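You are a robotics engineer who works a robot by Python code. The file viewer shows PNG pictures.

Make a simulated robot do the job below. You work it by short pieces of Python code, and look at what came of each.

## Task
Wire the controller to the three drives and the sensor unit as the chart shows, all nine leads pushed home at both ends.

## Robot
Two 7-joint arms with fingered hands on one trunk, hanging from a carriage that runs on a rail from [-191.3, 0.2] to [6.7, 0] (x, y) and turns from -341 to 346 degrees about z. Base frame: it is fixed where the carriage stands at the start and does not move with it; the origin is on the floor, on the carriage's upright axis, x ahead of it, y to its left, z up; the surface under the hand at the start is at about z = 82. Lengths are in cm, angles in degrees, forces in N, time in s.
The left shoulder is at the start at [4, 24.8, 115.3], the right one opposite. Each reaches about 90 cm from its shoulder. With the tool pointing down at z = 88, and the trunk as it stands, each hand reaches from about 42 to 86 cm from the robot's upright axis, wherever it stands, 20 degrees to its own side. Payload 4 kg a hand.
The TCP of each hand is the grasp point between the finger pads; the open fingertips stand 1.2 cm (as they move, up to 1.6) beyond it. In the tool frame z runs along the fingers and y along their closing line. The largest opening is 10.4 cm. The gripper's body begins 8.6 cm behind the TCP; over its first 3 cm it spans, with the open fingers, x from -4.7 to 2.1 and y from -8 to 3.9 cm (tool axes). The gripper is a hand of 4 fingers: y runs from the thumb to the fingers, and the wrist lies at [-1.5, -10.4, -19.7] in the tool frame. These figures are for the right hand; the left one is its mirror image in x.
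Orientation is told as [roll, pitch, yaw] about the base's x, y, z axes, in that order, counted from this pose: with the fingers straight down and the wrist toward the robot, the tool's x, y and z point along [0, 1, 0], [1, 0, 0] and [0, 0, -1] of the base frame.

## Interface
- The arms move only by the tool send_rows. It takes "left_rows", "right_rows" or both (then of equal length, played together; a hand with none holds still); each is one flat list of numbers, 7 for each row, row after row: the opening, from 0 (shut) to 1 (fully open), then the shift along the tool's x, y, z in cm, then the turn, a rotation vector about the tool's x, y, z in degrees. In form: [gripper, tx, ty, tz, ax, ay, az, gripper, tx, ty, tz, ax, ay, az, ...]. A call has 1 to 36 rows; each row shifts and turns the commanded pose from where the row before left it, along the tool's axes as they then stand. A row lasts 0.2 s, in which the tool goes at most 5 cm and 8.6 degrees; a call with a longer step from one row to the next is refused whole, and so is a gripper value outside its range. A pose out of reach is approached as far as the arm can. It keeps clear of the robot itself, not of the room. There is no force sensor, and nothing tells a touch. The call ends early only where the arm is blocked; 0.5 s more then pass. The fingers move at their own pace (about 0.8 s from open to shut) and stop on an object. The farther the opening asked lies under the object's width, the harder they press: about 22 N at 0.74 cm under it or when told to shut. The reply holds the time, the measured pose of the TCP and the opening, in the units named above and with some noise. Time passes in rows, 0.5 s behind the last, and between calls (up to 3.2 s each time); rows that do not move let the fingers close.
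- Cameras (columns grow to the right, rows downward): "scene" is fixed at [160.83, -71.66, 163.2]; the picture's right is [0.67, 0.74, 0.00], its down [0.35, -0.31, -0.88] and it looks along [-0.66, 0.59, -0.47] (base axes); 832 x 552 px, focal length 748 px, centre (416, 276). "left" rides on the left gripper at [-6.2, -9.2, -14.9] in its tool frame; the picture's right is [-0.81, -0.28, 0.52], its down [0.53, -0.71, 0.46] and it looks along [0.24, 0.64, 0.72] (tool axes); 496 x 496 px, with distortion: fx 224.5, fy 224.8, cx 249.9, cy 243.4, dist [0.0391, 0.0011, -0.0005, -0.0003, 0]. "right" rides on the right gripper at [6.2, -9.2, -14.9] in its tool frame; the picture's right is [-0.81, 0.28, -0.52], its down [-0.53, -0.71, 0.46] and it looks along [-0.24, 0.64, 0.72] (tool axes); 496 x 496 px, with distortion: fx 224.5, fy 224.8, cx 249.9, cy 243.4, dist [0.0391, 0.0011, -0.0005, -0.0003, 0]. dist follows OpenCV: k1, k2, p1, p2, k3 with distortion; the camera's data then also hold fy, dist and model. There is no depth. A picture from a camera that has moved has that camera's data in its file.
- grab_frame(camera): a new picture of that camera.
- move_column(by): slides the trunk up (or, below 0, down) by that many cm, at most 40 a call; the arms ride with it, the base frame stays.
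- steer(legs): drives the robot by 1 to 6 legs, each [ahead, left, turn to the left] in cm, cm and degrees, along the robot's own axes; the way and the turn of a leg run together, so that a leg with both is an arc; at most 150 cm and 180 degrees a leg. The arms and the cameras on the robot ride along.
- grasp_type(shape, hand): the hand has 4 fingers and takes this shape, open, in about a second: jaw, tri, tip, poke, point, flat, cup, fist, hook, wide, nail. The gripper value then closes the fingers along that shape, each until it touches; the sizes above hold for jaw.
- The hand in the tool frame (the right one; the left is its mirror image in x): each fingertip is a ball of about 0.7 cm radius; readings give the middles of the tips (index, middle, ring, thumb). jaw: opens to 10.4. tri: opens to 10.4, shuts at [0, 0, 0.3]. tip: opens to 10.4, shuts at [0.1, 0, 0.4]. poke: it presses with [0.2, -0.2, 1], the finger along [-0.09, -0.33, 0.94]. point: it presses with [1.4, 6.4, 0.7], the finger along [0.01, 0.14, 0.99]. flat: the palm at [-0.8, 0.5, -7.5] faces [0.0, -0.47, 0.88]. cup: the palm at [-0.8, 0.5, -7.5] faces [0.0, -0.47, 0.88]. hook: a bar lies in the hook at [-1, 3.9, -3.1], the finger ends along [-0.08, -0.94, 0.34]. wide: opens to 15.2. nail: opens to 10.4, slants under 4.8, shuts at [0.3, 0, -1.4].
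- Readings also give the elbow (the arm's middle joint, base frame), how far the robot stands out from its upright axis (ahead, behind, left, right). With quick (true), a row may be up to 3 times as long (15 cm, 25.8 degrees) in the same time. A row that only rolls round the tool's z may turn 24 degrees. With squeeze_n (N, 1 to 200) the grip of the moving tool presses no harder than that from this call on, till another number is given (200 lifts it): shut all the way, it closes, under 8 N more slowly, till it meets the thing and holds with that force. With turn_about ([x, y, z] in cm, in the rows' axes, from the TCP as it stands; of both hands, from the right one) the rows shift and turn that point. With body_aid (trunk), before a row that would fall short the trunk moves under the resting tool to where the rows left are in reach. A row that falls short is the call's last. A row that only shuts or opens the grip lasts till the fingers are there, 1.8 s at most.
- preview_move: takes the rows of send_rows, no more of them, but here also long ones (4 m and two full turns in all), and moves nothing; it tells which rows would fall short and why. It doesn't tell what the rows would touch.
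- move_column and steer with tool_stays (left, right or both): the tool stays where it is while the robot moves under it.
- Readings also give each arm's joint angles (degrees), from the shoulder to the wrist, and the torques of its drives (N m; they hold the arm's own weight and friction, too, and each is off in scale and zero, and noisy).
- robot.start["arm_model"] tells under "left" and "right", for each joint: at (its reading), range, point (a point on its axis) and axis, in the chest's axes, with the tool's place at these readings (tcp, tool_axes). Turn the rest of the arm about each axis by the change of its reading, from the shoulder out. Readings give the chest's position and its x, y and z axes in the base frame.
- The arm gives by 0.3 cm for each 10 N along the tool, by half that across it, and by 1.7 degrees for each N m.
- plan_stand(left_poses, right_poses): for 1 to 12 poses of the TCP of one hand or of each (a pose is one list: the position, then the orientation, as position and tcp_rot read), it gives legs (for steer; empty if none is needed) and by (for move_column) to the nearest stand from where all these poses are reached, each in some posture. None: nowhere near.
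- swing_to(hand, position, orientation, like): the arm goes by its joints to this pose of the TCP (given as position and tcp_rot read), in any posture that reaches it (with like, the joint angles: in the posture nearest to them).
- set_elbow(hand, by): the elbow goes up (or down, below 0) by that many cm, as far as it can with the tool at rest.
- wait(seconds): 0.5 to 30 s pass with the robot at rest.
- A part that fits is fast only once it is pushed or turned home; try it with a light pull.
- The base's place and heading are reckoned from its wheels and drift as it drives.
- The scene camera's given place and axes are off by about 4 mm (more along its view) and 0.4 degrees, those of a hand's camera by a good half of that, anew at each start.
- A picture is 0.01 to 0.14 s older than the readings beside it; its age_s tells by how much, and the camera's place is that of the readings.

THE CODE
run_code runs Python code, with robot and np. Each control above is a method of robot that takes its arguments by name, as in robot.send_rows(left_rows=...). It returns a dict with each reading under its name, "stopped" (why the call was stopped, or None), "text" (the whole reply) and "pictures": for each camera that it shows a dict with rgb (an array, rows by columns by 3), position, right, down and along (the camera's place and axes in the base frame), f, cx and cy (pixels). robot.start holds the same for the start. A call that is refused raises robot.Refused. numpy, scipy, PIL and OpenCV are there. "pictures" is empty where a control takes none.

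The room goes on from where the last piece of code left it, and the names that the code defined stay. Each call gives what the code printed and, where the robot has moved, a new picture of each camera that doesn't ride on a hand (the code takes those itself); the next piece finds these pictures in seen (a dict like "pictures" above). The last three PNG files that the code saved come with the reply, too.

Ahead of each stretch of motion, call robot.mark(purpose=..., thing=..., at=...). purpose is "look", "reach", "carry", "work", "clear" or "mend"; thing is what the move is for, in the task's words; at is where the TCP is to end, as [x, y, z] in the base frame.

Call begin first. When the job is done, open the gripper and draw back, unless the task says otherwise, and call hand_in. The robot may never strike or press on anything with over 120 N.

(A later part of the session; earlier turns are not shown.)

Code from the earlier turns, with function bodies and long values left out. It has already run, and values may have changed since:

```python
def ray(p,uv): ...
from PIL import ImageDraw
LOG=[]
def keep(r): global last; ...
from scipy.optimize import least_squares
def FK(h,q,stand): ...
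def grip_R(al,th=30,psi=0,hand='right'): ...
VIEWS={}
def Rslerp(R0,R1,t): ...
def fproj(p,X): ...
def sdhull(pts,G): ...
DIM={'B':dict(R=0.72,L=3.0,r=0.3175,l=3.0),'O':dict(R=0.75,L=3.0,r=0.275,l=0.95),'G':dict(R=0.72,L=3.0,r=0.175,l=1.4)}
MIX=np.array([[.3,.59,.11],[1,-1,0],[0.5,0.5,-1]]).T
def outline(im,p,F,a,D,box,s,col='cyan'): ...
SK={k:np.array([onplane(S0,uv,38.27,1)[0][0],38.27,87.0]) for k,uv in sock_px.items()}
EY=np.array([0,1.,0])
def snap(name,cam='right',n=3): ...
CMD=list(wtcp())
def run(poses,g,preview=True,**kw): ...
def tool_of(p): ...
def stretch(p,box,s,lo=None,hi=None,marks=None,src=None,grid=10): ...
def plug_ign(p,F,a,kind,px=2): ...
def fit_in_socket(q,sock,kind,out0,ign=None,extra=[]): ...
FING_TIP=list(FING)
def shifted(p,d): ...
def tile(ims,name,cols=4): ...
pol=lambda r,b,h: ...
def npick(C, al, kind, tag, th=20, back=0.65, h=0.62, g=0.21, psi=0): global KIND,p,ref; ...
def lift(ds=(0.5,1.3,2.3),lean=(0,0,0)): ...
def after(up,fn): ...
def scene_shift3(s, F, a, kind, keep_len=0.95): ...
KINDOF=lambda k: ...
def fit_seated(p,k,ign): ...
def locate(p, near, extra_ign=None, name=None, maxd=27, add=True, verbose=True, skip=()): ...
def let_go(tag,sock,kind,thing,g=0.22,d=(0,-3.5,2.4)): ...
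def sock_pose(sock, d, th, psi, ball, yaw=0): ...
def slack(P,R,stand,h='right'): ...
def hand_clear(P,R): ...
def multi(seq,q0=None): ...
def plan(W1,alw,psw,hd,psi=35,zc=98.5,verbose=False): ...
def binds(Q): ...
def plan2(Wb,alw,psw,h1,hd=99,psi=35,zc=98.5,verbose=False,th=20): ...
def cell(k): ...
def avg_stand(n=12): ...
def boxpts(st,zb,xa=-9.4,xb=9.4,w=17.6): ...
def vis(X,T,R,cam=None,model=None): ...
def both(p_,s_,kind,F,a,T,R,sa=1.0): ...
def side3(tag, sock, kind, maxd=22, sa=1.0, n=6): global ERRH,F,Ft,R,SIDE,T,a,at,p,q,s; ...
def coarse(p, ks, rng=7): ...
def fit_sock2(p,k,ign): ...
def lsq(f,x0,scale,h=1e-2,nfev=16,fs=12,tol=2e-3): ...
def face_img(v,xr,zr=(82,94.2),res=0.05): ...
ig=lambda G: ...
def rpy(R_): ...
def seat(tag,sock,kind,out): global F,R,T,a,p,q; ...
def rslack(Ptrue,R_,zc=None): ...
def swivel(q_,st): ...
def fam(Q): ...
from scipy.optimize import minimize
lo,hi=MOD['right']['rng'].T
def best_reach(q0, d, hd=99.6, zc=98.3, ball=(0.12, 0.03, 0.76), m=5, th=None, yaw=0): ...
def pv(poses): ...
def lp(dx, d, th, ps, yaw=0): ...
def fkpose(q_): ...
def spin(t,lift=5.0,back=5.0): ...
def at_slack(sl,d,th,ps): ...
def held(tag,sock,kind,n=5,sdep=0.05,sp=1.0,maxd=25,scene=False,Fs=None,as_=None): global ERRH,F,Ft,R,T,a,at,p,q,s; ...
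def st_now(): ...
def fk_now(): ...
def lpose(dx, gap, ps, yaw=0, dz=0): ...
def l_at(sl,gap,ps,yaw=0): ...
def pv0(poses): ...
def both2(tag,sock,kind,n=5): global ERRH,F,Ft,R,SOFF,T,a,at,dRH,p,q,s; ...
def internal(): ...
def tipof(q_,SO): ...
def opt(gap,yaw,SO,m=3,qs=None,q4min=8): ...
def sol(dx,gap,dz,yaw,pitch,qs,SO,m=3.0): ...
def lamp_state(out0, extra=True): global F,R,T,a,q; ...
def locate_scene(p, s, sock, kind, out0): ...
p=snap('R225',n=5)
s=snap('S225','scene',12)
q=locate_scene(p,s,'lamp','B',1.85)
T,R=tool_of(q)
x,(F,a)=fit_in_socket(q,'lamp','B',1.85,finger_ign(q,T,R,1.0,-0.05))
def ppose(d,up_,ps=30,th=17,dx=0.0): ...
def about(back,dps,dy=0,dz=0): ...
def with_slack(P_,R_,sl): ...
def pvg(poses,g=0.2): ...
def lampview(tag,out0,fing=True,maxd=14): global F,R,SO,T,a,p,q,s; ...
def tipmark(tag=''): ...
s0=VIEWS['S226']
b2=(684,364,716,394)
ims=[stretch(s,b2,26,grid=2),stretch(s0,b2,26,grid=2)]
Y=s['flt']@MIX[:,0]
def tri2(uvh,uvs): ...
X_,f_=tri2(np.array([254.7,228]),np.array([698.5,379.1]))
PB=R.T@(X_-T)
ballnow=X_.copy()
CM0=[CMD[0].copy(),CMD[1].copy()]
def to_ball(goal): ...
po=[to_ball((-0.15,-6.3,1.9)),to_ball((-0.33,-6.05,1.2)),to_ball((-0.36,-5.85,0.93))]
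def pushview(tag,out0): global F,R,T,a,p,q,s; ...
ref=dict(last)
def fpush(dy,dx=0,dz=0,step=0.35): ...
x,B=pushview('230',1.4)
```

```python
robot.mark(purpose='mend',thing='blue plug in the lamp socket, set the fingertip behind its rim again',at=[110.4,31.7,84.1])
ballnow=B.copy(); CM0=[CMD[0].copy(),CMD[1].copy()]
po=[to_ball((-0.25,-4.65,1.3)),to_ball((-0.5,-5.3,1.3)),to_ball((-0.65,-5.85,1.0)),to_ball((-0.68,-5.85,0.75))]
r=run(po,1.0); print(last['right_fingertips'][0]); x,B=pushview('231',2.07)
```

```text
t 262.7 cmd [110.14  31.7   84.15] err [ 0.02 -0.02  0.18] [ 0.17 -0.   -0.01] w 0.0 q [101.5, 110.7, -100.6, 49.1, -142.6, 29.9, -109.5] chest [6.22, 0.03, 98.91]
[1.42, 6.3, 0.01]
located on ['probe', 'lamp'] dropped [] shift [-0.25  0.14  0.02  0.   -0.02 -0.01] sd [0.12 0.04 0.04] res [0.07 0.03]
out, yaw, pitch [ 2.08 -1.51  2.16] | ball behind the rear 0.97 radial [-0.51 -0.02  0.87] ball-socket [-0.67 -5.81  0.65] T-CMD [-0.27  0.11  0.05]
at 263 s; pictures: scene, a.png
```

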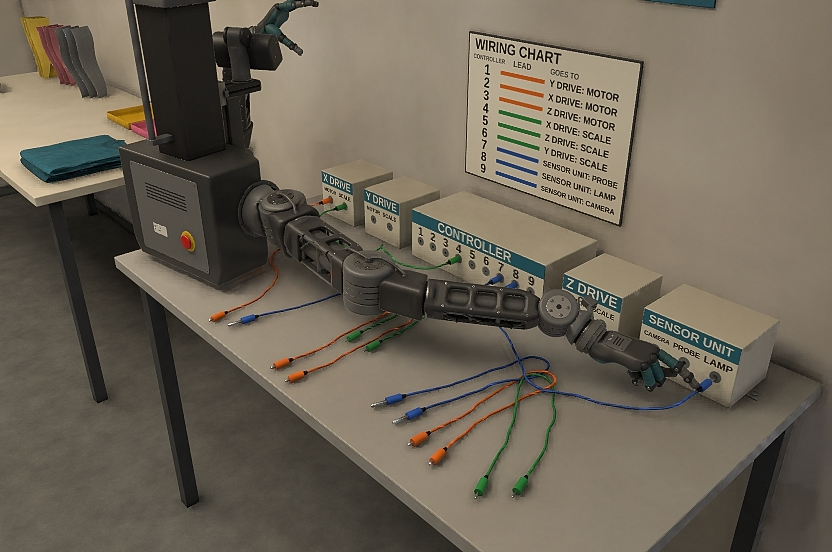

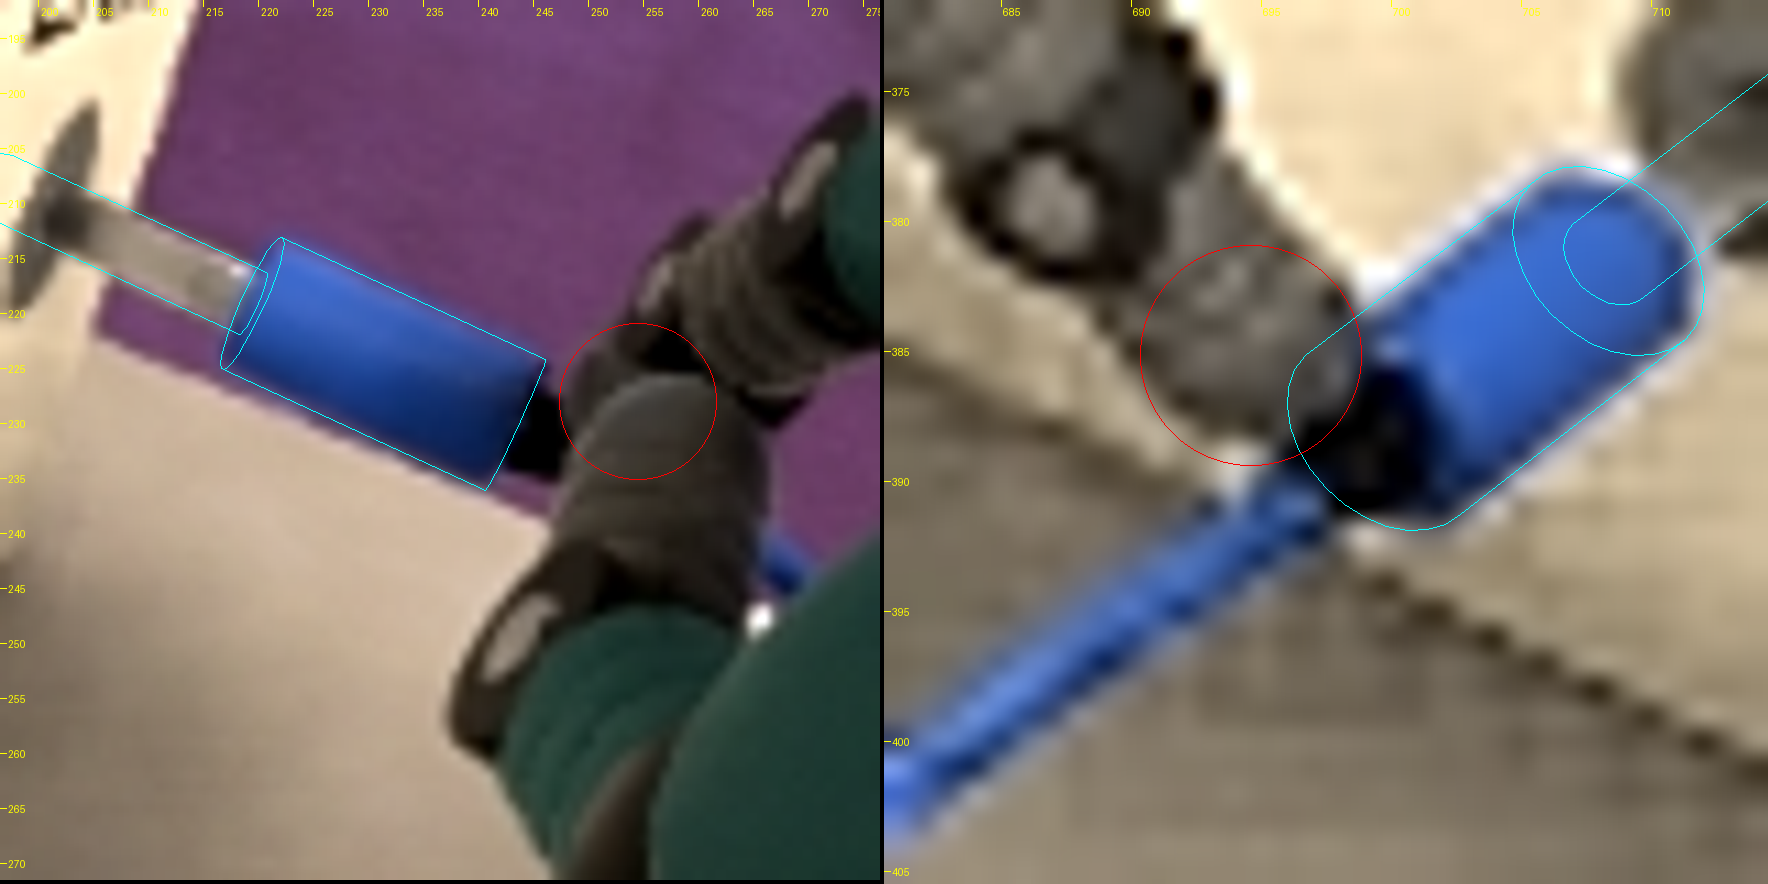

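```python
robot.mark(purpose='work',thing='blue plug in the lamp socket, push home with the fingertip',at=[110.5,34.2,84.1])
ref=dict(last); P0=CMD[0].copy()
r=run([(P0+[0.13,0.08,-0.22],CMD[1]),(P0+[0.16,0.3,-0.28],CMD[1])],1.0,preview=False)
f=fpush(0.4,0,0); x,B=pushview('232',1.9)
```

```text
t 263.6 cmd [110.3   32.    83.87] err [ 0.16 -0.23  0.04] [ 0.17  0.1  -0.01] w 0.0 q [101.6, 109.8, -101.5, 47.7, -142.0, 29.1, -109.4] chest [6.22, 0.03, 98.91]
t 264.5 cmd [110.3   32.4   83.87] err [ 0.04 -0.26  0.07] [ 0.17 -0.   -0.11] w 0.0 q [101.5, 109.1, -101.8, 47.2, -142.3, 29.2, -108.7] chest [6.22, -0.0, 98.91]
   F [ 0.69 -0.89  1.16] dt [ 0.63 -0.72 -0.77  0.87 -0.08  0.    0.07] tip [1.37, 6.29, -0.03]
located on ['cam', 'probe', 'lamp'] dropped [] shift [-0.47  0.13  0.14  0.01 -0.06  0.01] sd [0.06 0.02 0.03] res [0.06 0.14 0.08]
out, yaw, pitch [ 2.11 -2.6   5.64] | ball behind the rear 0.40 radial [-0.31 -0.08  0.96] ball-socket [-0.55 -5.32  0.44] T-CMD [-0.3  -0.03  0.11]
at 264 s; pictures: scene, a.png
```

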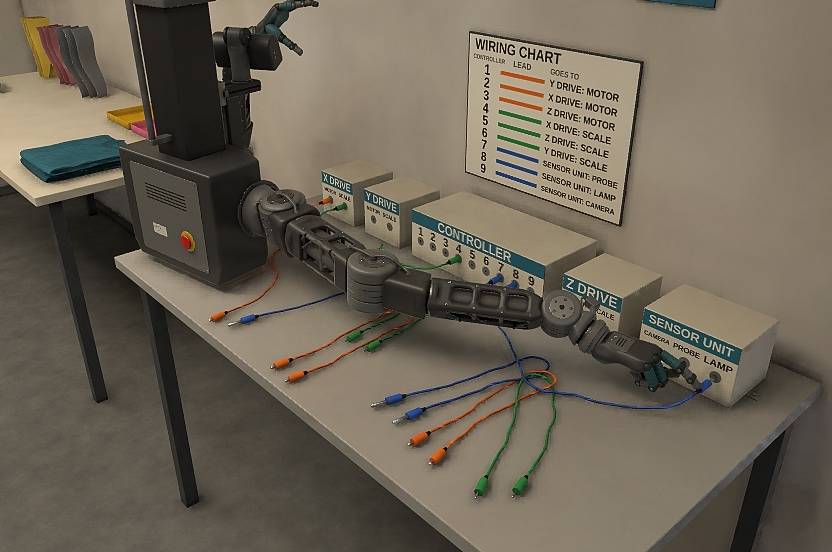

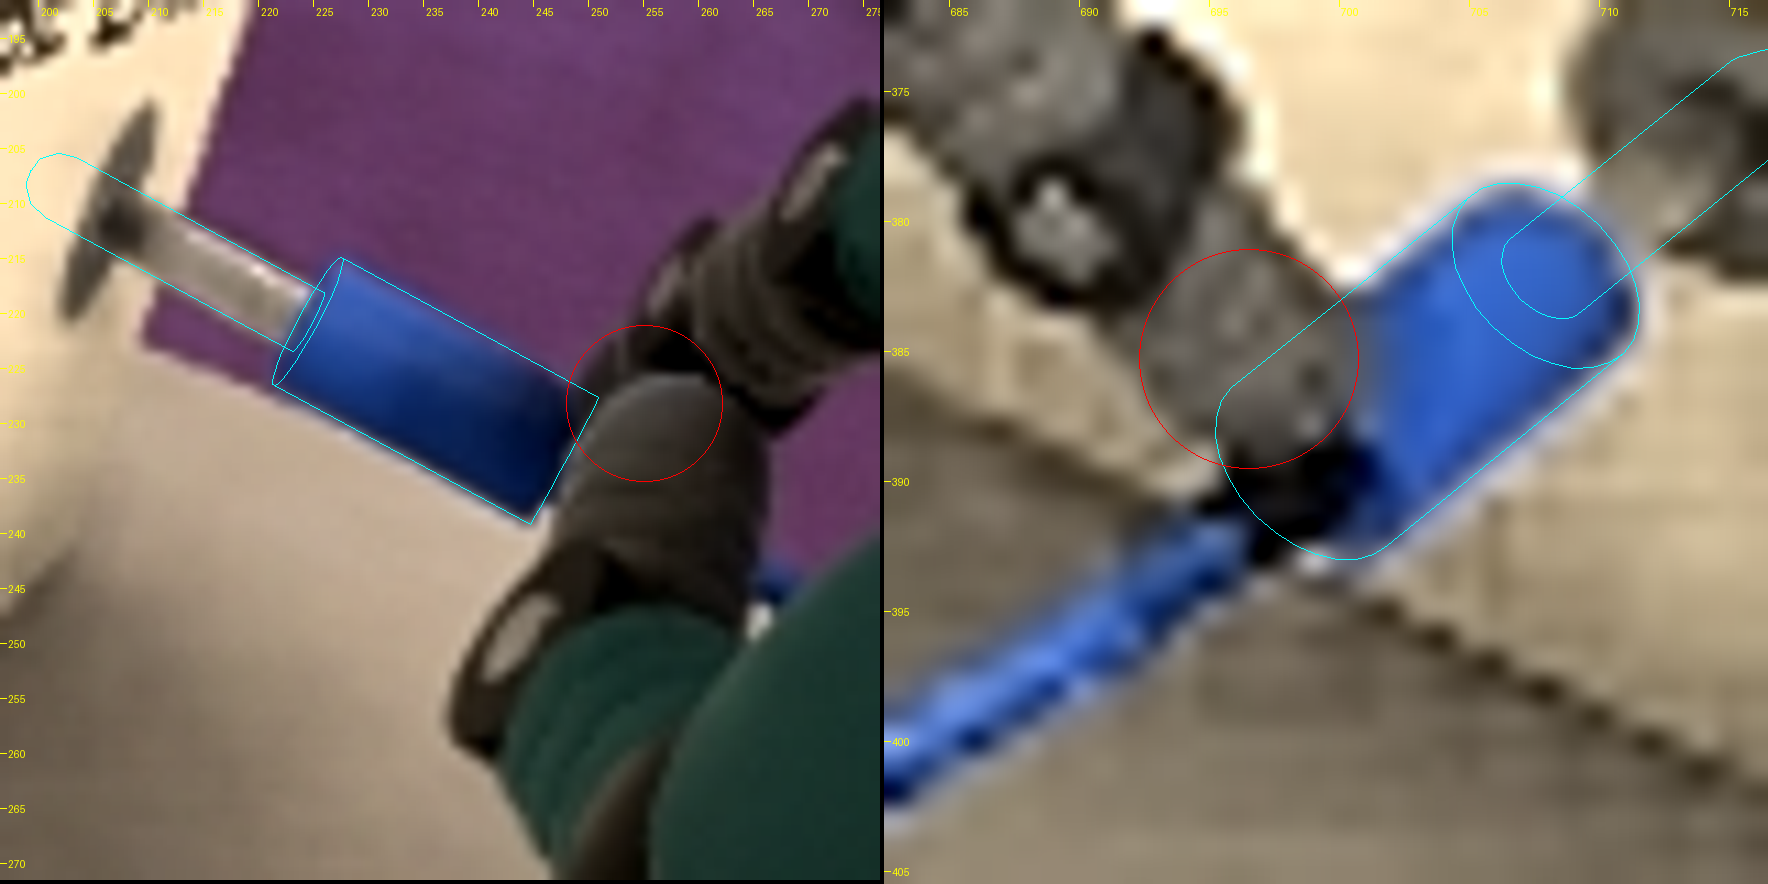

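```python
robot.mark(purpose='mend',thing='blue plug in the lamp socket, change to a pinch on its boot',at=[112.5,32,88.2])
P0=CMD[0].copy()
r=run([(P0+[-0.15,0,0.35],CMD[1]),(P0+[-0.2,-0.1,1.2],CMD[1]),(P0+[0.7,-0.3,3.0],CMD[1]),(P0+[1.8,-0.4,4.3],CMD[1])],1.0)
r=keep(robot.grasp_type(shape='tip',hand='right')); FING=FING_TIP; print(r['time'],r['right_fingertips'])
x=lampview('233',2.1,fing=False)
st=st_now(); q0=np.array(last['right_joint angles']); SO=np.array([-0.3,0.03,-0.07]); CT=np.array([0.12,0.08,0.73])
def pin_of(q_,st_):
    P_,A_,_,_=FK('right',q_,st_); return P_+SO+A_@CT-SK['lamp'],P_,A_,P_+SO+A_@np.array([6.2,-9.2,-14.9])
def far(d,st_,q4min=12,m=3,qs=np.array([67,85,-120,12,-158,10,-45.]),ylens=37.2):
    cons=[{'type':'eq','fun':lambda q_:pin_of(q_,st_)[0][1:]-[-d,0]},{'type':'ineq','fun':lambda q_:np.r_[ylens-pin_of(q_,st_)[3][1],10*(0.035-abs(pin_of(q_,st_)[2][1,1]))]}]
    r=minimize(lambda q_:-pin_of(q_,st_)[0][0]+5e-6*((q_-qs)**2).sum(),qs,bounds=list(zip(lo+[m,m,m,q4min-2,m,m,m],hi-m)),constraints=cons,method='SLSQP',options=dict(maxiter=400,ftol=1e-9))
    b,P_,A_,ln=pin_of(r.x,st_); print('d',d,'dx %.2f theta %.0f psi %.0f'%(b[0],np.degrees(np.arcsin(A_[1,2])),np.degrees(np.arcsin(A_[2,1]))),'lens',ln.round(1),r.x.round(0)); return r.x
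for d in (5.5,4.8,4.0,3.2): far(d,(6.3,99.6,98.4))
```

```text
t 265.8 cmd [112.1   32.    88.17] err [ 0.06 -0.16 -0.05] [0.17 0.3  0.09] w 9.62 q [98.3, 104.7, -92.0, 37.9, -132.4, 29.4, -124.5] chest [6.22, 0.01, 98.91]
266.7 [[-0.06, 5.83, 0.21], [-0.91, -0.44, -4.73], [-2.45, -0.82, -5.56], [0.13, -5.51, 0.17]]
located on ['cam', 'probe', 'lamp'] dropped [] shift [-0.35  0.16  0.01  0.    0.    0.07] sd [0.03 0.01 0.03] res [0.09 0.13 0.03]
T-FK [-0.29  0.04  0.06]
out, yaw, pitch [ 2.18 -3.35  6.06]
d 5.5 dx 0.21 theta 12 psi 52 lens [97.7 36.4 89.6] [  78.   85. -144.   12. -161.   16.  -33.]
d 4.8 dx -0.00 theta 12 psi 52 lens [97.4 37.  89.7] [  79.   85. -144.   12. -161.   16.  -34.]
d 4.0 dx -0.26 theta 14 psi 50 lens [97.2 37.2 90.4] [  82.   85. -144.   12. -161.   14.  -36.]
d 3.2 dx -0.59 theta 17 psi 47 lens [97.  37.2 91.2] [  86.   85. -144.   12. -161.   11.  -38.]
at 267 s; pictures: scene, a.png
```

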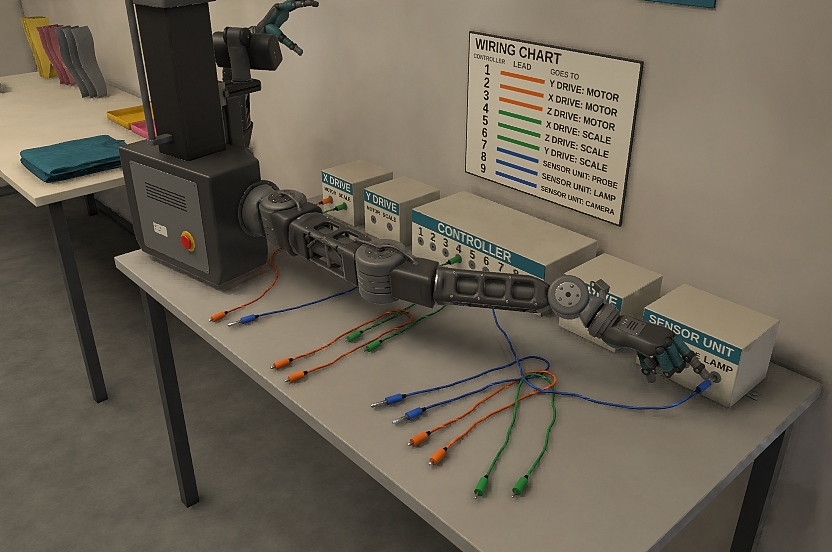

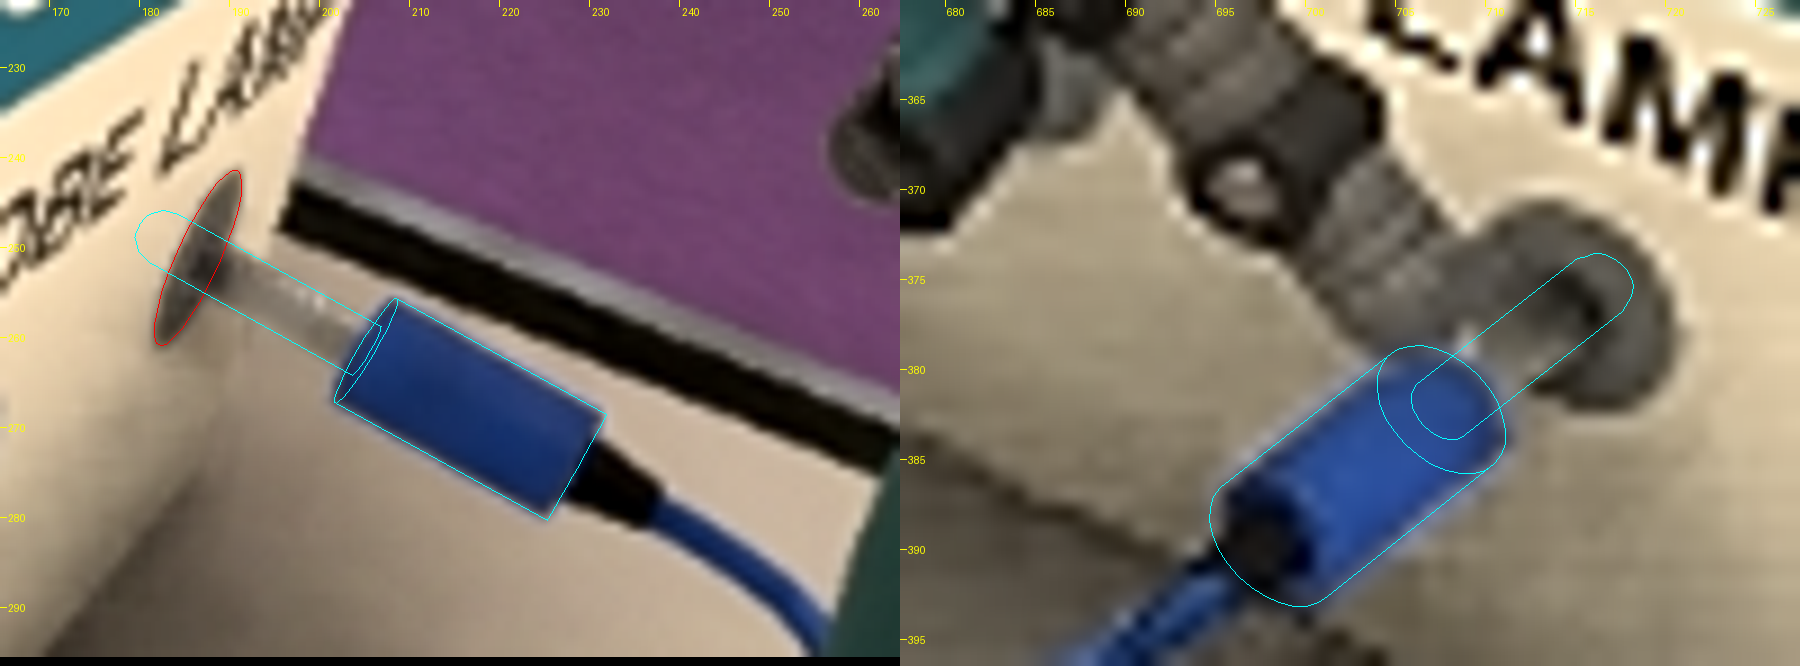

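```python
def bpose(dx,d,dz,th,ps):
    R_=grip_R(90,th,ps); return SK['lamp']+[dx,-d,dz]-SO-R_@CT,R_
dP=internal()-CMD[0]; print('internal-CMD',dP,'CMD-FK',CMD[0]-fk_now()[0])
Pg,Rg=bpose(-0.3,5.62,-0.52,14,43); print('slack',slack(Pg,Rg,st))
po=[(CMD[0]+[0.15,-0.1,0],Rslerp(CMD[1],Rg,0.1)),(CMD[0]+[0.5,-0.15,-0.1],Rslerp(CMD[1],Rg,0.3)),(Pg-Rg[:,2]*2.2+[0,0,0],Rslerp(CMD[1],Rg,0.55)),(Pg-Rg[:,2]*1.1,Rslerp(CMD[1],Rg,0.78)),(Pg-Rg[:,2]*0.35,Rslerp(CMD[1],Rg,0.93)),(Pg,Rg)]
print([round(float(slack(*x_,st)),2) for x_ in po],pvg(po,0.2))
robot.mark(purpose='reach',thing='boot of the blue plug in the lamp socket',at=[float(v) for v in Pg])
r=run(po,0.2); print(last['right_fingertips'][0],last['right_fingertips'][3])
def bootview(tag,out0):
    global p,s,q,T,R,F,a
    p=snap('R'+tag,n=4); s=snap('S'+tag,'scene',10); Pf,Af=fk_now(); Tn,Rn=tool_of(p)
    # hand pose: depth from the joints, the rest from the lamp's ring
    q0_=shifted(p,Pf+SO+[-0.15,0.05,0.05]-Tn); pi_=plug_ign(q0_,SK['lamp']-EY*out0,EY,'B',2); uv,e=fit_sock2(q0_,'lamp',pi_); v=ray(q0_,uv)[0]; v/=np.linalg.norm(v); w_=SK['lamp']-q0_['position']; q=shifted(q0_,w_-v*(w_@v)); T,R=tool_of(q)
    tp=np.array(last['right_fingertips']); B=[T+R@(tp[i]+[-0.17,0.1,0.36]) for i in (0,3)]
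    def capm(v,A_,B_,r_):
        pts=np.vstack([X+r_*np.array([np.cos(t)*v['R'][:,0]+np.sin(t)*v['R'][:,1] for t in np.linspace(0,6.28,16)]) for X in (A_,B_)]); h=fproj(v,pts); return lambda G: sdhull(h,G)<1
    mk=lambda v:(lambda G,m1=capm(v,B[0],B[0]+R@np.array([0.3,1.0,-2.2]),0.95),m2=capm(v,B[1],B[1]+R@np.array([0.1,-0.9,-2.2]),1.15):m1(G)|m2(G))
    x,(F,a)=fit_in_socket(q,'lamp','B',out0,mk(q),extra=[(s,mk(s))]); rear=F-a*2.75; print('ring rms %.1f'%e,'out, yaw, pitch',x,'T-FK',T-Pf,'T-CMD',T-CMD[0])
    for b in B+[(B[0]+B[1])/2]: v_=b-rear; print('   behind the rear %.2f'%-(v_@a),'radial',(v_-(v_@a)*a).round(2),'tool',(R.T@(v_-(v_@a)*a)).round(2))
    ims=[]
    for v,half,sc,sh in ((q,40,11,-18),(s,17,26,5)):
        c=np.round(fproj(v,(B[0]+B[1])/2)[0]); box=(c[0]-half+sh,c[1]-half-3,c[0]+half+sh,c[1]+half-3); im=stretch(v,box,sc,grid=5); outline(im,v,F,a,DIM['B'],box,sc); d=ImageDraw.Draw(im)
        for b in B:
            u=fproj(v,b)[0]; rr=0.68*v['f']/((b-v['position'])@v['R'][:,2])*sc; X_,Y_=(u[0]-box[0]+.5)*sc,(u[1]-box[1]+.5)*sc; d.ellipse([X_-rr,Y_-rr,X_+rr,Y_+rr],outline='red')
        ims.append(im)
    tile(ims,'a.png',2); return x
x=bootview('234',2.18)
```

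```text
internal-CMD [ 0.02 -0.01  0.04] CMD-FK [ 0.07 -0.04 -0.01]
slack -0.10742880113539854
[2.01, 2.1, 0.92, 0.46, 0.08, -0.11] every row is in reach
t 269.2 cmd [115.63  32.92  86.72] err [ 0.16 -0.2   0.11] [0.07 0.   0.16] w 1.89 q [87.9, 88.9, -128.7, 13.2, -137.0, 9.1, -81.1] chest [6.36, 0.05, 98.73]
[0.01, 1.86, 0.39] [0.03, -1.87, 0.31]
ring rms 5.4 out, yaw, pitch [ 2.11 -2.83  5.58] T-FK [-0.43  0.   -0.01] T-CMD [-0.42  0.05  0.06]
   behind the rear 0.84 radial [ 1.3  -0.2   1.38] tool [-0.16  1.89 -0.17]
   behind the rear 1.22 radial [-1.46  0.18 -1.07] tool [ 0.23 -1.8  -0.17]
   behind the rear 1.03 radial [-0.08 -0.01  0.16] tool [ 0.03  0.05 -0.17]
at 269 s; pictures: scene, a.png
```

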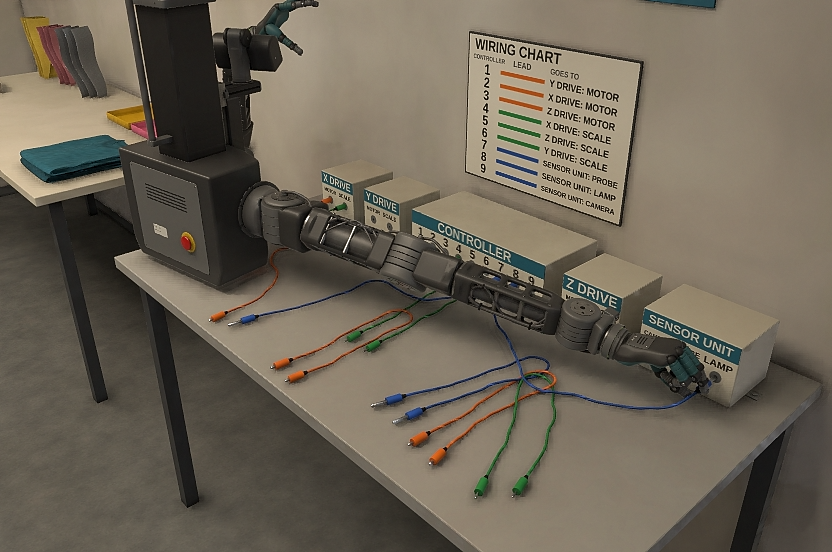

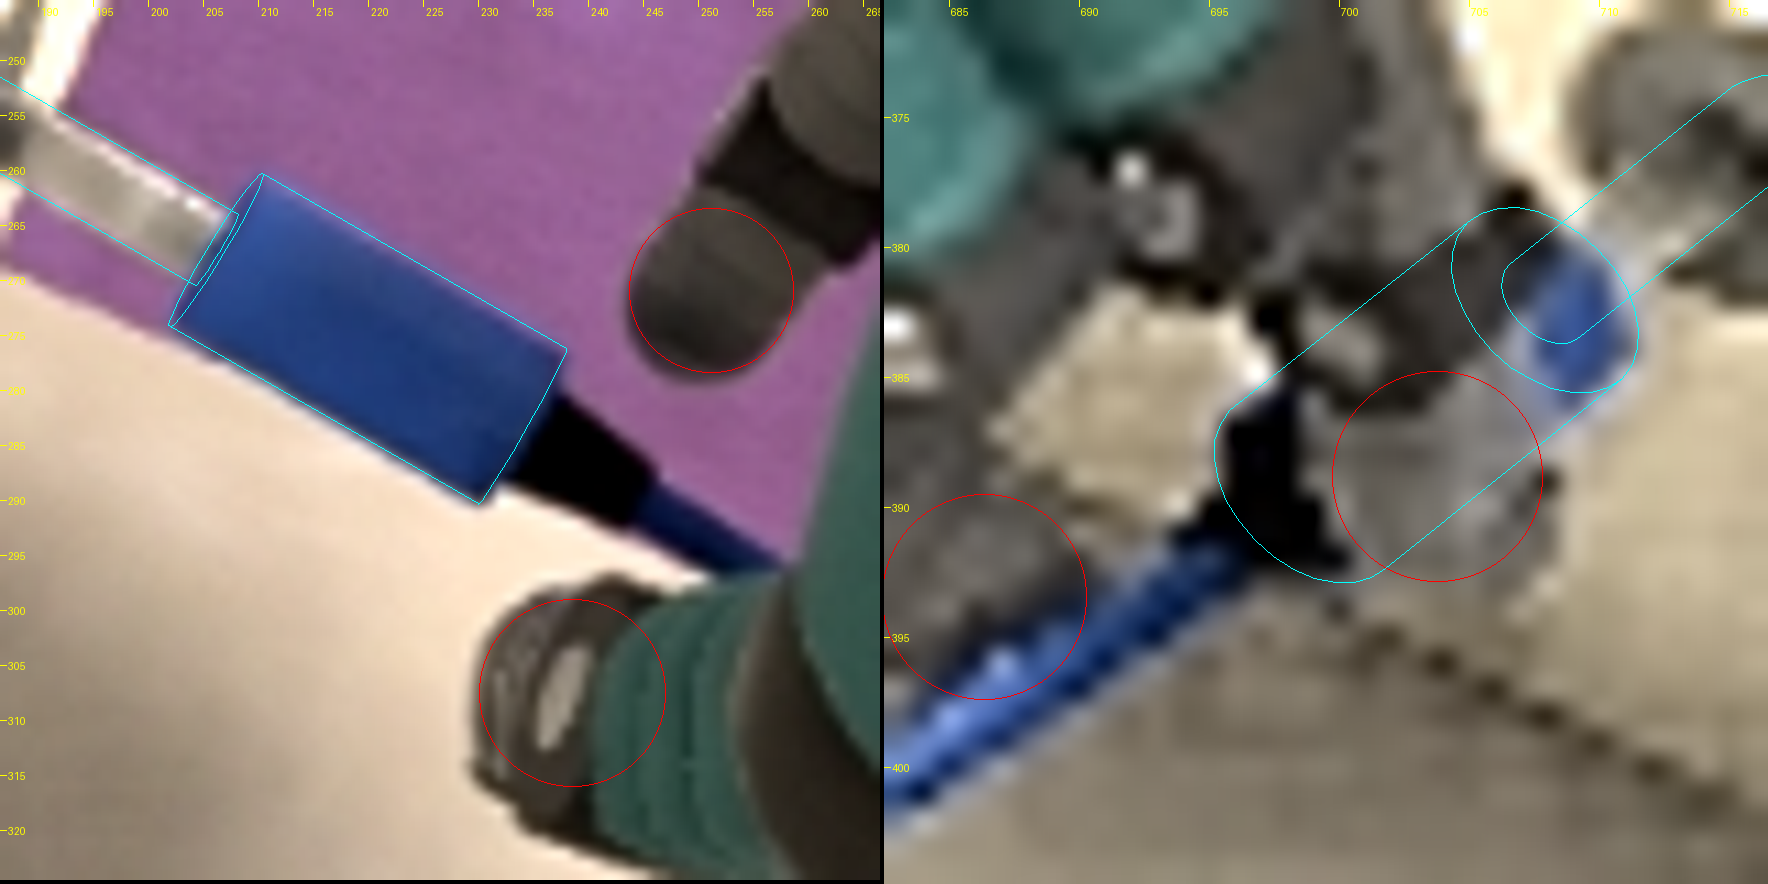

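```python
st=st_now(); q0=np.array(last['right_joint angles']); CT=np.array([-0.15,0.1,0.71]); SO=SO+np.array([-0.24,-5.87,-0.45])-pin_of(q0,st)[0]; print('SO',SO)
def near_sol(goal,qs,st_,q4min=12,m=3,ylens=37.2,wx=30):
    cons=[{'type':'eq','fun':lambda q_:pin_of(q_,st_)[0][1:]-goal[1:]},{'type':'ineq','fun':lambda q_:np.r_[ylens-pin_of(q_,st_)[3][1],10*(0.04-abs(pin_of(q_,st_)[2][1,1]))]}]
    r=minimize(lambda q_:wx*(pin_of(q_,st_)[0][0]-goal[0])**2+1e-3*((q_-qs)**2*[1,1,1,4,1,4,1]).sum()*0.3,qs,bounds=list(zip(lo+[m,m,m,q4min-2,m,m,m],hi-m)),constraints=cons,method='SLSQP',options=dict(maxiter=500,ftol=1e-10))
    b,P_,A_,ln=pin_of(r.x,st_); print(b.round(2),'theta %.1f psi %.1f slack %.2f'%(np.degrees(np.arcsin(A_[1,2])),np.degrees(np.arcsin(A_[2,1])),slack(P_,A_,st_)),'lens y %.1f'%ln[1],r.x.round(0)); return r.x
QS=[q0]
for g_ in ((-0.27,-5.45,-0.5),(-0.15,-5.3,-0.25),(-0.1,-5.0,-0.05),(-0.15,-4.6,0),(-0.25,-4.2,0),(-0.35,-3.8,0),(-0.5,-3.3,0)): QS.append(near_sol(np.array(g_),QS[-1],st,q4min=14))
dP=CMD[0]-fk_now()[0]; dRc=CMD[1]@fk_now()[1].T; print(dP)
topose=lambda q_:(pin_of(q_,st)[1]+dP,dRc@pin_of(q_,st)[2])
print(pvg([topose(q_) for q_ in QS[1:]],0))
r=run([topose(QS[1])],0.2); ref=dict(last)
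r=keep(robot.send_rows(right_rows=[0,0,0,0,0,0,0],squeeze_n=14)); print(r['time'],r['right_gripper_width'],r['right_fingertips'][0],r['right_fingertips'][3],np.array(last['right_joint torques'])-ref['right_joint torques'])
x=bootview('235',2.11)
```

```text
SO [-0.3  -0.   -0.04]
[-0.28 -5.45 -0.5 ] theta 13.7 psi 44.1 slack 0.03 lens y 36.0 [  87.   88. -129.   14. -146.   11.  -72.]
[-0.17 -5.3  -0.25] theta 12.4 psi 46.4 slack 0.03 lens y 36.5 [  85.   88. -130.   14. -154.   13.  -61.]
[-0.12 -5.   -0.05] theta 12.3 psi 48.5 slack 0.03 lens y 36.8 [  83.   87. -132.   14. -161.   14.  -51.]
[-0.19 -4.6   0.  ] theta 13.3 psi 49.0 slack 0.03 lens y 37.2 [  86.   86. -140.   14. -161.   15.  -44.]
[-0.31 -4.2   0.  ] theta 14.7 psi 48.3 slack 0.03 lens y 37.2 [  89.   86. -144.   14. -161.   14.  -42.]
[-0.46 -3.8  -0.  ] theta 16.1 psi 47.2 slack 0.03 lens y 37.2 [  91.   86. -144.   14. -161.   12.  -43.]
[-0.66 -3.3   0.  ] theta 17.8 psi 46.0 slack 0.03 lens y 37.2 [  93.   87. -144.   14. -161.   11.  -43.]
[-0.02 -0.04 -0.07]
every row is in reach
t 270.2 cmd [115.57  33.34  86.66] err [-0.03 -0.12  0.05] [0.3  0.09 0.21] w 1.89 q [84.8, 87.6, -130.3, 12.4, -140.2, 10.0, -73.3] chest [6.19, -0.02, 98.59]
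271.3 0.06 [0.18, 0.77, 0.49] [0.05, -1.01, 0.29] [ 0.07 -1.25 -0.35  0.98  0.03 -0.39 -0.04]
ring rms 4.7 out, yaw, pitch [ 2.17 -4.43  4.92] T-FK [-0.45  0.01 -0.02] T-CMD [-0.5  -0.02  0.07]
   behind the rear 0.37 radial [ 0.53 -0.08  0.47] tool [-0.08  0.71  0.01]
   behind the rear 0.73 radial [-0.84  0.12 -0.62] tool [ 0.14 -1.03 -0.11]
   behind the rear 0.55 radial [-0.16  0.02 -0.07] tool [ 0.03 -0.16 -0.05]
at 271 s; pictures: scene, a.png
```

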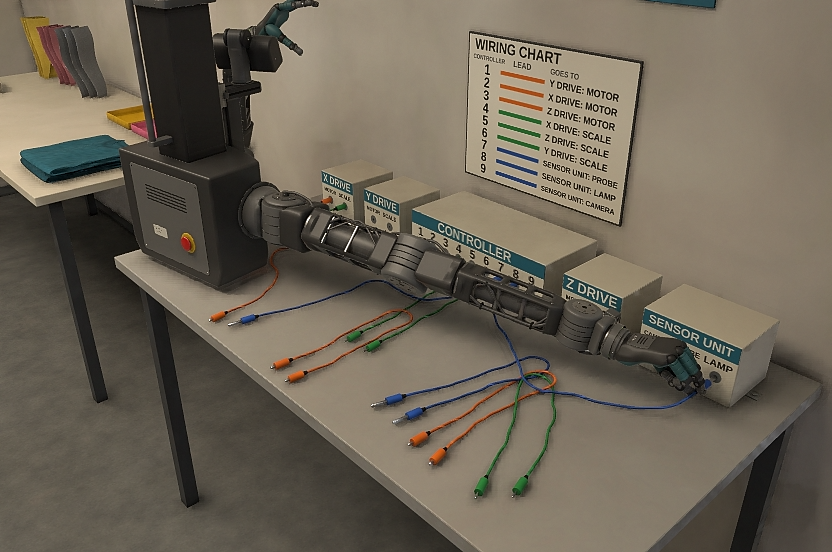

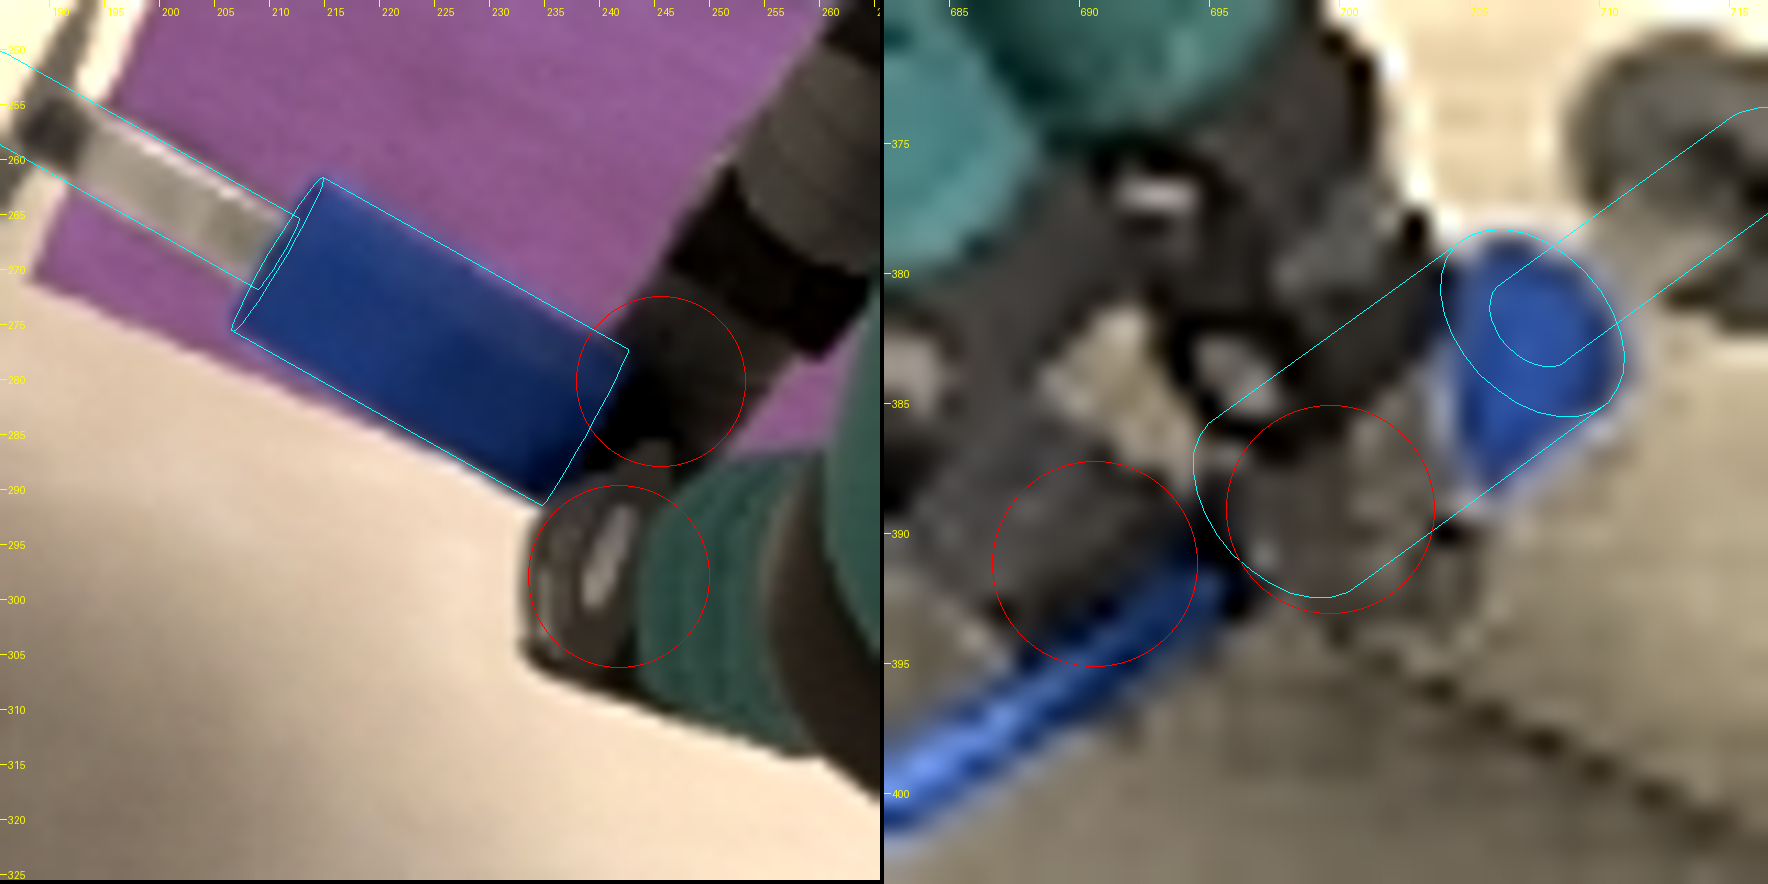

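```python
robot.mark(purpose='work',thing='blue plug in the lamp socket, push home by its boot',at=[115.3,35.5,87.2])
ref=dict(last)
def ftan(l0=None):
    l0=l0 or ref; q_=np.array(last['right_joint angles']); P_,A_,pts,axs=FK('right',q_,st_now()); J=np.cross(axs,P_+A_@CT-pts)/100
    def grav(l):
        # moment of the arm's weight, as a point mass along the stretched arm
        qq=np.array(l['right_joint angles']); P2,_,p2,a2=FK('right',qq,st_now()); out=np.zeros(7)
        for c_,m_,j in (((p2[1]+p2[3])/2,GM[0],3),((p2[3]+p2[5])/2,GM[1],5),((p2[5]+P2)/2,GM[2],7)): out[:j]+=(np.cross(a2,c_-p2)/100)[:j,2]*m_
        return out
    dt=np.array(last['right_joint torques'])-l0['right_joint torques']-(grav(last)-grav(l0)); W=1/np.array([.5,.5,.4,.4,.12,.12,.12])
    return np.linalg.lstsq(np.vstack([J*W[:,None],[0.2,0.06,0]]),np.r_[-dt*W,0],rcond=None)[0]
A_=[];b_=[]
for l in LOG[-45:]:
    qq=np.array(l['right_joint angles']); P2,_,p2,a2=FK('right',qq,st_now()); M=np.zeros((7,3))
    for k,(c_,j) in enumerate((((p2[1]+p2[3])/2,3),((p2[3]+p2[5])/2,5),((p2[5]+P2)/2,7))): M[:j,k]=(np.cross(a2,c_-p2)/100)[:j,2]
    A_.append(np.c_[M,np.eye(7)]); b_.append(l['right_joint torques'])
sol_=np.linalg.lstsq(np.vstack(A_),np.concatenate(b_),rcond=None)[0]; GM=sol_[:3]; print('weights',GM,'rms',(np.vstack(A_)@sol_-np.concatenate(b_)).reshape(-1,7).std(0))
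po=[topose(q_) for q_ in QS[2:5]]
r=run(po,0,squeeze_n=200); print('F',ftan(),last['right_fingertips'][0],last['right_fingertips'][3],last['right_gripper_width'])
x=bootview('236',1.5)
```

```text
weights [34.69 18.02  9.85] rms [0.94 0.84 0.7  0.62 0.33 0.4  0.09]
t 272.4 cmd [115.63  34.2   87.1 ] err [ 0.32 -0.57  0.08] [ 0.19 -0.33 -0.07] w 0.0 q [71.7, 83.8, -133.8, 8.9, -151.5, 13.1, -45.4] chest [6.22, -0.04, 98.41]
F [ 0.78 -3.96 -0.58] [0.03, 0.68, 0.43] [-0.09, -0.8, 0.28] 0.0
ring rms 7.6 out, yaw, pitch [ 1.59 -2.01 -1.09] T-FK [-0.43 -0.02  0.06] T-CMD [-0.42 -0.24  0.08]
   behind the rear 0.55 radial [ 0.35 -0.    0.44] tool [ 0.02  0.56 -0.01]
   behind the rear 0.66 radial [-0.7   0.01 -0.62] tool [ 0.   -0.92 -0.13]
   behind the rear 0.60 radial [-0.17  0.   -0.09] tool [ 0.01 -0.18 -0.07]
at 272 s; pictures: scene, a.png
```

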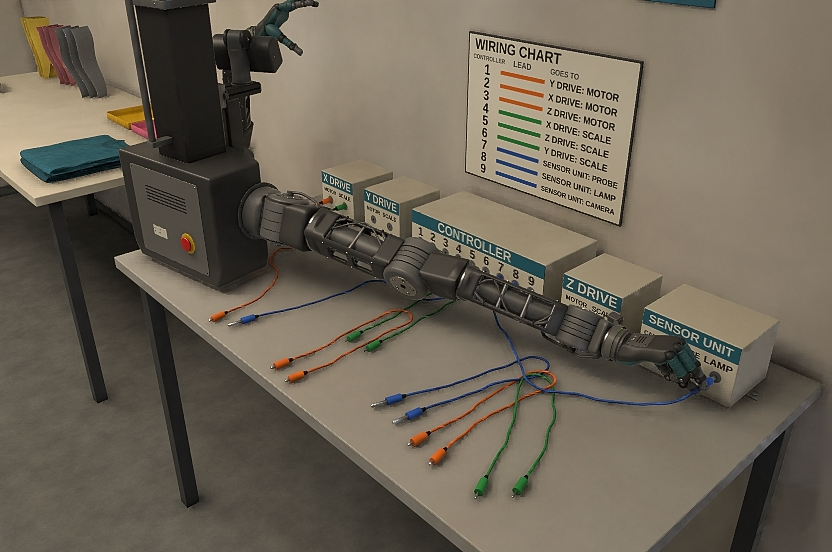

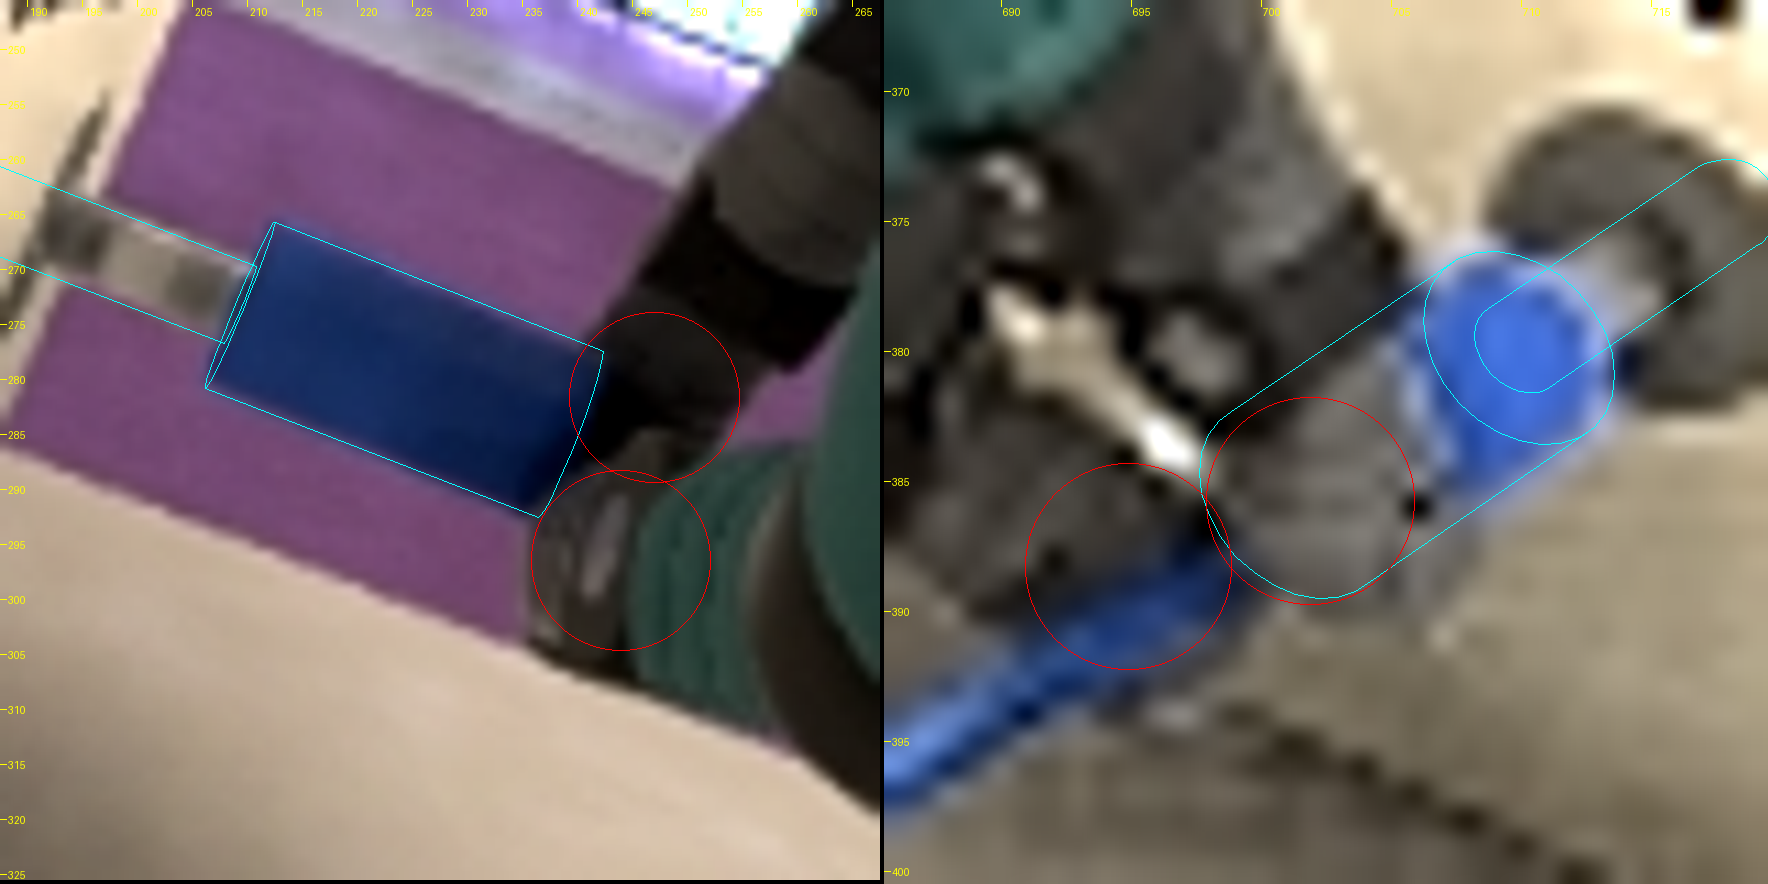

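```python
st=st_now(); q0=np.array(last['right_joint angles']); print('model pinch now',pin_of(q0,st)[0]); SO=SO+np.array([-0.27,-4.94,0.0])-pin_of(q0,st)[0]; print(SO)
Pint=internal(); print('internal-FK',Pint-fk_now()[0],'CMD-FK',CMD[0]-fk_now()[0])
def at_full(goal,qs,ylens=37.3):
    m=3; cons=[{'type':'eq','fun':lambda q_:pin_of(q_,st)[0][1:]-goal[1:]},{'type':'ineq','fun':lambda q_:np.r_[ylens-pin_of(q_,st)[3][1],10*(0.03-abs(pin_of(q_,st)[2][1,1]))]}]
    b=list(zip(lo+m,hi-m)); b[3]=(10,12.5)
    r=minimize(lambda q_:30*(pin_of(q_,st)[0][0]-goal[0])**2+2e-4*((q_-qs)**2*[1,1,1,1,1,4,1]).sum(),qs,bounds=b,constraints=cons,method='SLSQP',options=dict(maxiter=500,ftol=1e-10))
    b,P_,A_,ln=pin_of(r.x,st); print(b.round(2),'theta %.1f psi %.1f'%(np.degrees(np.arcsin(A_[1,2])),np.degrees(np.arcsin(A_[2,1]))),'lens y %.1f'%ln[1],r.x.round(0)); return r.x
QS=[q0]
for g_ in ((-0.27,-5.0,0),(-0.5,-5.0,0),(-0.5,-4.6,0),(-0.5,-4.2,0),(-0.55,-3.8,0),(-0.65,-3.4,0),(-0.8,-3.0,0),(-0.9,-2.6,0)): QS.append(at_full(np.array(g_),QS[-1]))
dP=np.array([0,-0.03,-0.05]); dRc=np.eye(3); po=[topose(q_) for q_ in QS[1:]]; print([(x_[0]-CMD[0]).round(2) for x_ in po],pvg(po,0))
```

```text
model pinch now [-0.18 -4.87 -0.05]
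[-0.39 -0.07  0.  ]
internal-FK [-0.05  0.24  0.04] CMD-FK [-0.02  0.22 -0.02]
[-0.27 -5.    0.  ] theta 12.1 psi 49.4 lens y 37.1 [  75.   84. -134.   10. -153.   14.  -48.]
[-0.49 -5.    0.  ] theta 11.3 psi 46.2 lens y 37.3 [  85.   86. -129.   12. -148.   15.  -68.]
[-0.51 -4.6  -0.  ] theta 11.5 psi 47.5 lens y 37.3 [  81.   86. -131.   11. -151.   13.  -62.]
[-0.51 -4.2  -0.  ] theta 14.1 psi 48.2 lens y 37.3 [  77.   85. -132.   10. -155.   12.  -48.]
[-0.57 -3.8   0.  ] theta 15.4 psi 49.3 lens y 37.3 [  74.   84. -135.   10. -161.   12.  -37.]
[-0.7 -3.4 -0. ] theta 16.8 psi 48.9 lens y 37.3 [  78.   84. -144.   10. -161.   11.  -30.]
[-0.87 -3.    0.  ] theta 18.2 psi 47.5 lens y 37.3 [  80.   84. -144.   10. -161.    9.  -31.]
[-1.07 -2.6   0.  ] theta 19.5 psi 46.2 lens y 37.3 [  81.   84. -144.   10. -161.    7.  -32.]
[array([ 0.02, -0.3 , -0.03]), array([-0.18, -0.29, -0.  ]), array([-0.21,  0.1 , -0.01]), array([-0.22,  0.47, -0.02]), array([-0.28,  0.86, -0.03]), array([-0.4 ,  1.24, -0.03]), array([-0.57,  1.62, -0.02]), array([-0.75,  2.01, -0.01])] every row is in reach
at 272 s; pictures: scene
```

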